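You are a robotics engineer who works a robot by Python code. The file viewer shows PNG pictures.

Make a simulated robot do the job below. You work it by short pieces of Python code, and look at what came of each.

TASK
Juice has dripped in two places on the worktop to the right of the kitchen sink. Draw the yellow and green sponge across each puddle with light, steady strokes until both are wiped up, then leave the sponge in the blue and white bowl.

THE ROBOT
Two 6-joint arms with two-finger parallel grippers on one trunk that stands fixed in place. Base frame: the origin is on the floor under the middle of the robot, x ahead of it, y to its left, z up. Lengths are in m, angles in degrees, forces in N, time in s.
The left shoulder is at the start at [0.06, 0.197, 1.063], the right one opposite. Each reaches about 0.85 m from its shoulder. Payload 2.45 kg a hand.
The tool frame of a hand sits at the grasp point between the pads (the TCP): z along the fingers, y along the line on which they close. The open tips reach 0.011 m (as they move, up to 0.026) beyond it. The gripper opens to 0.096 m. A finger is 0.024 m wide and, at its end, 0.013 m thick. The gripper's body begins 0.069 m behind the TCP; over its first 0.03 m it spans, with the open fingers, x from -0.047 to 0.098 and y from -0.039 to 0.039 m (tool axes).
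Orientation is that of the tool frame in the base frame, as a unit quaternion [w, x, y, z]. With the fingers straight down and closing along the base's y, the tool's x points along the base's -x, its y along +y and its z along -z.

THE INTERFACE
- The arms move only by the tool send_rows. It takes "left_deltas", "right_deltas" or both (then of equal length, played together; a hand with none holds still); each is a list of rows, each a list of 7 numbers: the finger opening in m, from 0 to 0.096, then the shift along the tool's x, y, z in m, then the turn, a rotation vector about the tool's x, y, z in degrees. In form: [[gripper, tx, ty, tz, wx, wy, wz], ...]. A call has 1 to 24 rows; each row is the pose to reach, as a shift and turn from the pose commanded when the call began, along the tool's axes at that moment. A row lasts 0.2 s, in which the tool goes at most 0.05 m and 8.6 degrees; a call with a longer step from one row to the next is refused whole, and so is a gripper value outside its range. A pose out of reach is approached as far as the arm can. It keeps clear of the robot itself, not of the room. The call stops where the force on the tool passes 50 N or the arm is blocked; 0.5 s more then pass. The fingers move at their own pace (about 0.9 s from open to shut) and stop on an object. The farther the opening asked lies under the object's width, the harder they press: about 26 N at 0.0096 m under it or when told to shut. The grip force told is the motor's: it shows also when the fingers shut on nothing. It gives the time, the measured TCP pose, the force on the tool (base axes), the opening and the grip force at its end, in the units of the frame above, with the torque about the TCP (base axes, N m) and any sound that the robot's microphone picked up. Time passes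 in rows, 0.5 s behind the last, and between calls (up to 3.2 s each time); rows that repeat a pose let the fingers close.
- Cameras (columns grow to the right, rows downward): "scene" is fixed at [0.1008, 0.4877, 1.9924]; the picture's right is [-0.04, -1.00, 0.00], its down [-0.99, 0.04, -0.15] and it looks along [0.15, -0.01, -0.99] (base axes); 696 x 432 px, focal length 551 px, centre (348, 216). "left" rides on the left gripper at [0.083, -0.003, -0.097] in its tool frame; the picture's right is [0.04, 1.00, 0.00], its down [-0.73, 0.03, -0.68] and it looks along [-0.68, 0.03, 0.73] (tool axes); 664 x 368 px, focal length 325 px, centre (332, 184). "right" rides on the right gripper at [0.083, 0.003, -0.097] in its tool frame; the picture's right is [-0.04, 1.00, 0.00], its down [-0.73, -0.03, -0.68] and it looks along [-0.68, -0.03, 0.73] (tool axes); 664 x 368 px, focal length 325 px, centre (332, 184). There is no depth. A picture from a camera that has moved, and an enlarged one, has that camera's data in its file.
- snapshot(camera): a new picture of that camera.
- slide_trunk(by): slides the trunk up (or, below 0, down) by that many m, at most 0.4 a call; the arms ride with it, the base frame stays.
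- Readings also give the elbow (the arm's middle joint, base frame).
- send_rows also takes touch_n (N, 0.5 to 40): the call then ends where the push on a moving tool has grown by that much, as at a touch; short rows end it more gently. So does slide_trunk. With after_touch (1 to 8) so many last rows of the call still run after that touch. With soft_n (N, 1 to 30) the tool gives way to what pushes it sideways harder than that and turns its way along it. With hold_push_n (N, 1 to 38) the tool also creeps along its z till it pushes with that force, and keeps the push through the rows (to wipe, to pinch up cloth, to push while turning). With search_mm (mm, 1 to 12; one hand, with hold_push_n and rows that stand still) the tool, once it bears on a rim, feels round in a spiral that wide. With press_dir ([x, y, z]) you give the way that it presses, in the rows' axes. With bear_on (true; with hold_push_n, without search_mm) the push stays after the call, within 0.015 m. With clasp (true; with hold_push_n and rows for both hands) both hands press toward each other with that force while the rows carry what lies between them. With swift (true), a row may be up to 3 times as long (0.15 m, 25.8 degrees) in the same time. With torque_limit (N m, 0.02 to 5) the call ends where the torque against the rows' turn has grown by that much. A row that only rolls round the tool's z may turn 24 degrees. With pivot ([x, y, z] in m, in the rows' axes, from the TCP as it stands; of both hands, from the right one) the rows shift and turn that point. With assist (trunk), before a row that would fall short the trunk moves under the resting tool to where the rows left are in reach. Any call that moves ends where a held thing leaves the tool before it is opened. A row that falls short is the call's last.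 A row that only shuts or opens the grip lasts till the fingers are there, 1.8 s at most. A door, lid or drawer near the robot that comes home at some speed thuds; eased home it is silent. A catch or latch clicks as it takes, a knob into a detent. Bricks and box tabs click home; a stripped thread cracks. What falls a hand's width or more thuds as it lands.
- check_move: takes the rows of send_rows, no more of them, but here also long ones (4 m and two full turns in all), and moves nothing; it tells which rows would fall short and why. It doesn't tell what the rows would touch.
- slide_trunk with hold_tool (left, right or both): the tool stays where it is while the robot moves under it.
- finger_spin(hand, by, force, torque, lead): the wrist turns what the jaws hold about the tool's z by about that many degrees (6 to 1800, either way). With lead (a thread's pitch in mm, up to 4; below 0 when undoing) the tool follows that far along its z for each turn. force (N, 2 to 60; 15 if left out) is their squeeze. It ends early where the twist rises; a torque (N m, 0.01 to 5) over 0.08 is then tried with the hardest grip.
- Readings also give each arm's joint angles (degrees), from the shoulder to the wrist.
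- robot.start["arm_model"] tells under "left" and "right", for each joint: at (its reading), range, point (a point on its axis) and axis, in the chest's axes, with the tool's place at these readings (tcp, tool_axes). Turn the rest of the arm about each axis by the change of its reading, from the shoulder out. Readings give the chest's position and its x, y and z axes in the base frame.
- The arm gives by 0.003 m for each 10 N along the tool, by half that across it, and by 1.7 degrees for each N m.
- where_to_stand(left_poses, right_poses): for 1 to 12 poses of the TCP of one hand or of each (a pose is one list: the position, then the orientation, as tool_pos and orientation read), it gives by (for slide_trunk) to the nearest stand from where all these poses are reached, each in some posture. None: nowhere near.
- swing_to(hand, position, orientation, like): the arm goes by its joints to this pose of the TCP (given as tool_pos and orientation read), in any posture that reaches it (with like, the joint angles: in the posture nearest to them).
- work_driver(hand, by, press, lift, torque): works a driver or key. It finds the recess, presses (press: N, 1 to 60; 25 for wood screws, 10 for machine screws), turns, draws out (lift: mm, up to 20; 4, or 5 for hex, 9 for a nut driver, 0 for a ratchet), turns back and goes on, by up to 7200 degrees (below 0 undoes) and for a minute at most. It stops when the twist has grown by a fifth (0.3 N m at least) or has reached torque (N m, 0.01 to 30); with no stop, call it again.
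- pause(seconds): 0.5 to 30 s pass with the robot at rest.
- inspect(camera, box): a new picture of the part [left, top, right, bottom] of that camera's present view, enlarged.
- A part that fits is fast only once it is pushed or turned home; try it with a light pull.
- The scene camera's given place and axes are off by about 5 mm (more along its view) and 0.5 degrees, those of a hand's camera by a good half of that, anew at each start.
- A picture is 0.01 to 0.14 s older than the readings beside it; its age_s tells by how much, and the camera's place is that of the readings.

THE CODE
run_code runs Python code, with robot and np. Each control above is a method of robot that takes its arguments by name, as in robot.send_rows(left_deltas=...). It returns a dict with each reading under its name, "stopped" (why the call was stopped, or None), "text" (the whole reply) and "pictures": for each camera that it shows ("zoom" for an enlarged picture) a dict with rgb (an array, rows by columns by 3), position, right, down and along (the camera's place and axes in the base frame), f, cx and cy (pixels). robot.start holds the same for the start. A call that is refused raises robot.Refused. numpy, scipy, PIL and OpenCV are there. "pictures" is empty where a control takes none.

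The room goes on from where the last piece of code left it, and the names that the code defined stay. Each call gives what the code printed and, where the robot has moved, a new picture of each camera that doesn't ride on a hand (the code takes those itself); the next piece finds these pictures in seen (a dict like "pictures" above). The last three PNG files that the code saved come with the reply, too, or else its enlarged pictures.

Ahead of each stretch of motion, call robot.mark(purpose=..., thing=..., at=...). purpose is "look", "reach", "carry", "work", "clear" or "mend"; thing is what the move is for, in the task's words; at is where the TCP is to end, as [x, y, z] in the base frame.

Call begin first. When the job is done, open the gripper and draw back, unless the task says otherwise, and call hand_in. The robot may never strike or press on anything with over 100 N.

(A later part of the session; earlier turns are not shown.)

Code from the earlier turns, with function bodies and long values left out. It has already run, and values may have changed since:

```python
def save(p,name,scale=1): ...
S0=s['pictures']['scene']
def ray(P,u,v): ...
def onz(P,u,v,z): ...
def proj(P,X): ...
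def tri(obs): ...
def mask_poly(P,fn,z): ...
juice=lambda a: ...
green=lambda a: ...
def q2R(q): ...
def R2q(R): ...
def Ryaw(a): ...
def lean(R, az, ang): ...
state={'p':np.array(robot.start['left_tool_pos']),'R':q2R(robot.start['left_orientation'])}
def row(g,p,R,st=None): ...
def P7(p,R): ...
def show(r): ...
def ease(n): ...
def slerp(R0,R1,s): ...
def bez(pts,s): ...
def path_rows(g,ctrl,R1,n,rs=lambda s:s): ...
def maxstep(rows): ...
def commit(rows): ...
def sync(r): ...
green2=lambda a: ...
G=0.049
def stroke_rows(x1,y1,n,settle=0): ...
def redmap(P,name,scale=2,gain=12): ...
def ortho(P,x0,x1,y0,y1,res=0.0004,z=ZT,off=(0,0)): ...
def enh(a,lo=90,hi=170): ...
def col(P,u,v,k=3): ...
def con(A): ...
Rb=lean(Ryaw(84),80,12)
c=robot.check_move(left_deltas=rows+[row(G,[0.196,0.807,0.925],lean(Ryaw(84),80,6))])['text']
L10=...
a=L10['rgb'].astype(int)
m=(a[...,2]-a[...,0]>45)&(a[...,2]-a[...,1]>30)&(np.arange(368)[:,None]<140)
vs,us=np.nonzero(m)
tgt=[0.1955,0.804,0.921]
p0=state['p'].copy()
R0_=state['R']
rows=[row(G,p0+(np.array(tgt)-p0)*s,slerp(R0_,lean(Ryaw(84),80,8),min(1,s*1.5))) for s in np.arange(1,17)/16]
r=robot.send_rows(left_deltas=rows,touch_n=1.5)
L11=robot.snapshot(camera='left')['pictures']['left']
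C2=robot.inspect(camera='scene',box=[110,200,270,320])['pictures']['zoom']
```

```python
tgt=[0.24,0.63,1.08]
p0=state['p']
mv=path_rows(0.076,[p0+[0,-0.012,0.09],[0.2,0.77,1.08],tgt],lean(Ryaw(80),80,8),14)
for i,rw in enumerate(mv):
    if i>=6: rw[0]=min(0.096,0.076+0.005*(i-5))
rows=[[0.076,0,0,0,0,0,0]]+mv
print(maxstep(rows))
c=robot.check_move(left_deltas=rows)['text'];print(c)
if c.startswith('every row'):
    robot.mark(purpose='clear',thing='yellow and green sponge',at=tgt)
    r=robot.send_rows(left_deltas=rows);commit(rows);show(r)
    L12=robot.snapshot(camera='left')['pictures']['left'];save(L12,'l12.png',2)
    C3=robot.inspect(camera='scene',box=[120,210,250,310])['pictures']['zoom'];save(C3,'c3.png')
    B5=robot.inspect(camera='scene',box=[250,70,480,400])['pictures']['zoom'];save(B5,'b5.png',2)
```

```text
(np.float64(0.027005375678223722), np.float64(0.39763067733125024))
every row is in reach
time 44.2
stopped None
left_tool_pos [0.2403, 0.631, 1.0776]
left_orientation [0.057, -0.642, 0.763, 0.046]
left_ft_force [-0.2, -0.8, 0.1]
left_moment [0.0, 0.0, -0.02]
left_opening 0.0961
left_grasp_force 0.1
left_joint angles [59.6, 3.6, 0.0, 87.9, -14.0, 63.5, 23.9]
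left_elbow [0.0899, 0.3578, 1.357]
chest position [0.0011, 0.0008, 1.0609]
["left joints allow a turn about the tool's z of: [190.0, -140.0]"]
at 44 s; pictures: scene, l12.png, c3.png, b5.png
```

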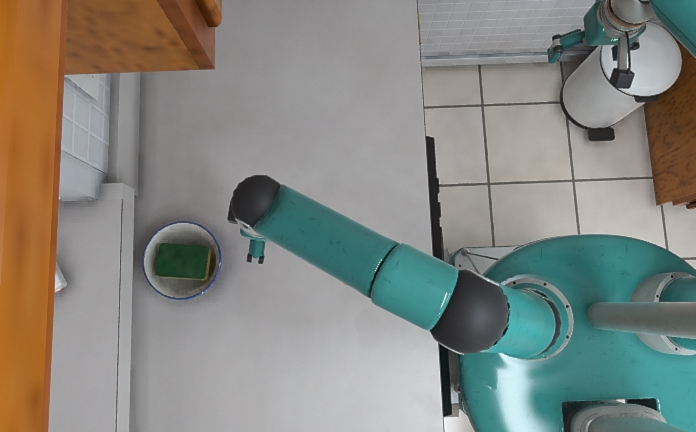

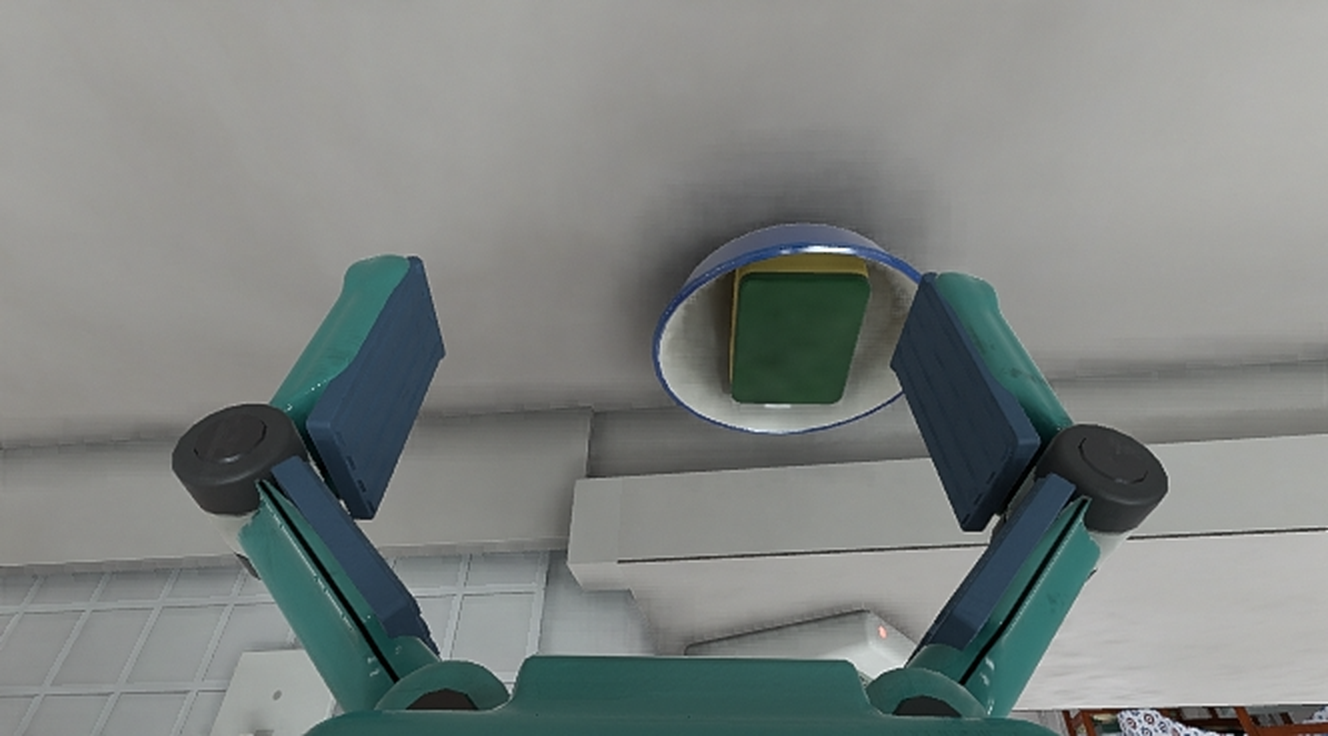

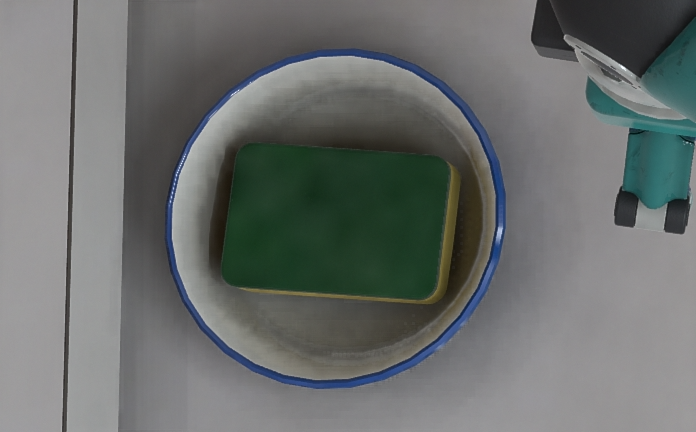

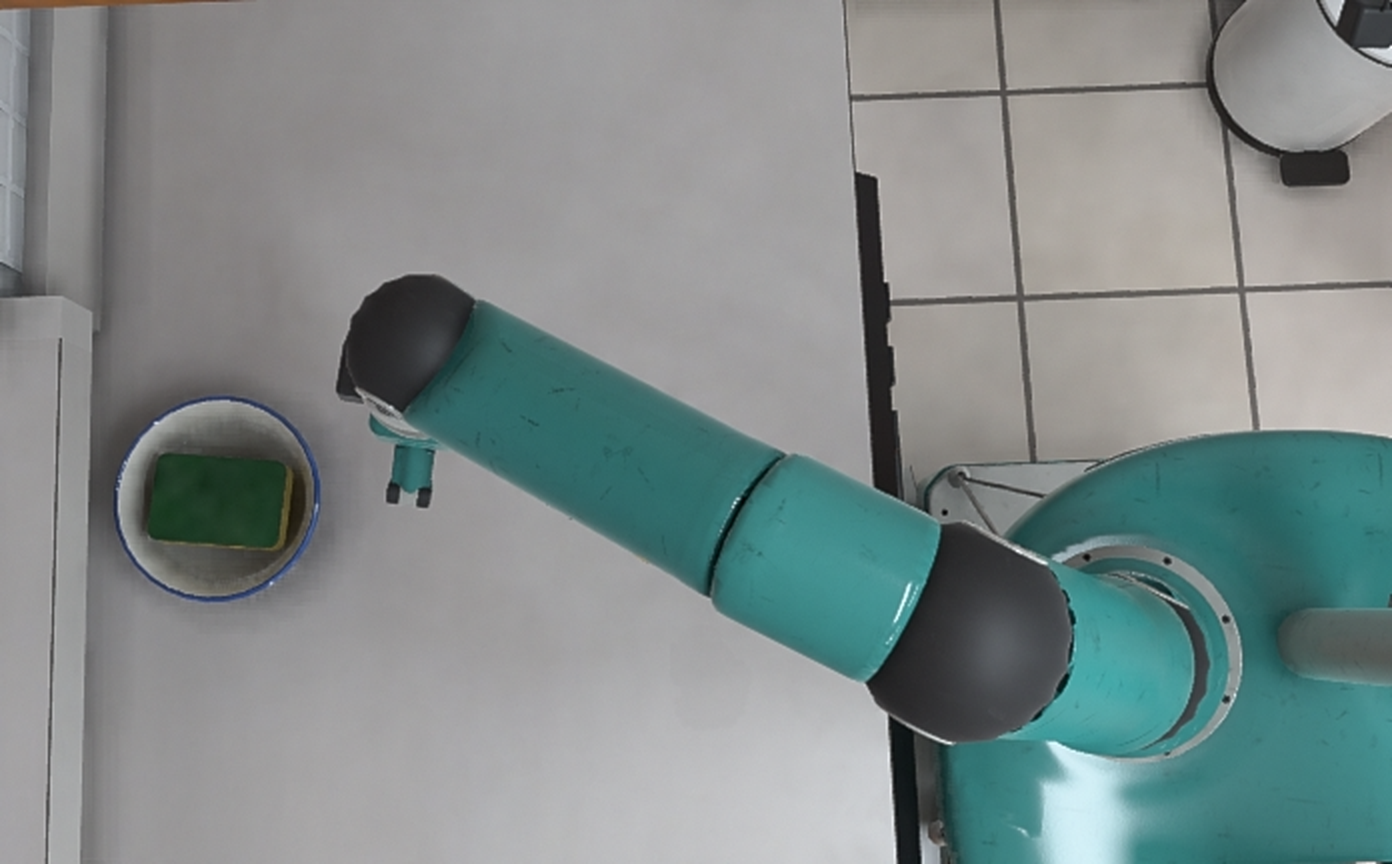

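```python
F1=robot.inspect(camera='scene',box=[290,70,450,200])['pictures']['zoom'];save(F1,'f1.png')
F2=robot.inspect(camera='scene',box=[290,270,450,400])['pictures']['zoom'];save(F2,'f2.png')
F3=robot.inspect(camera='scene',box=[320,265,370,300])['pictures']['zoom'];save(F3,'f3.png')
```

```text
at 44 s; pictures: f1.png, f2.png, f3.png
```

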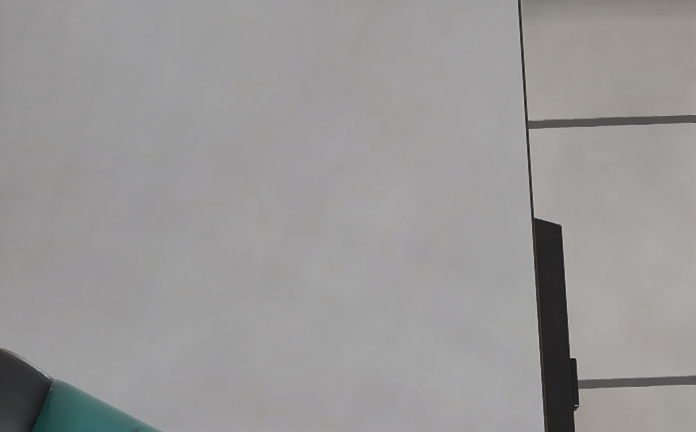

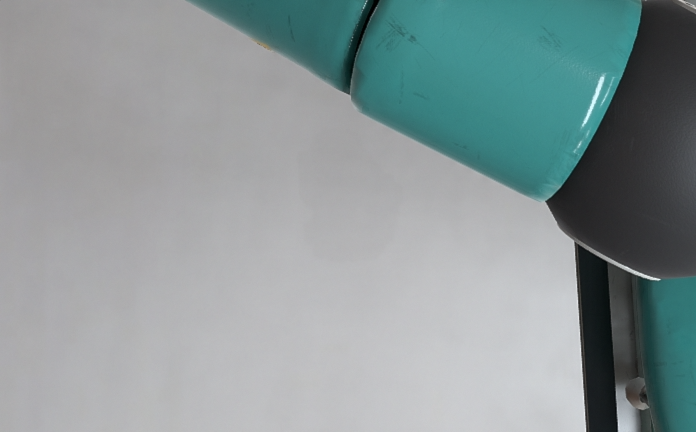

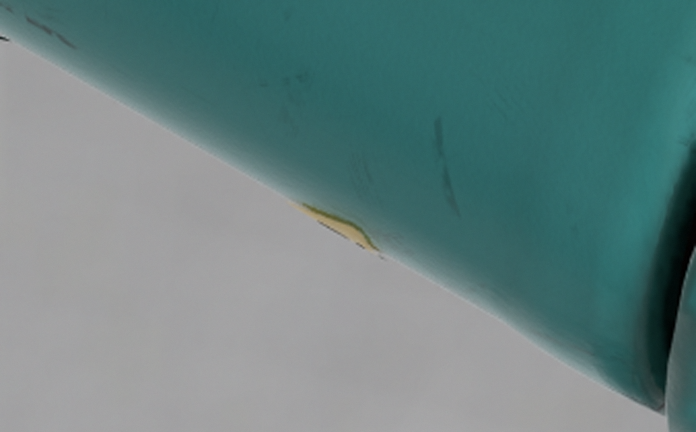

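Request:
hand_in()

```text
Handed in.
```

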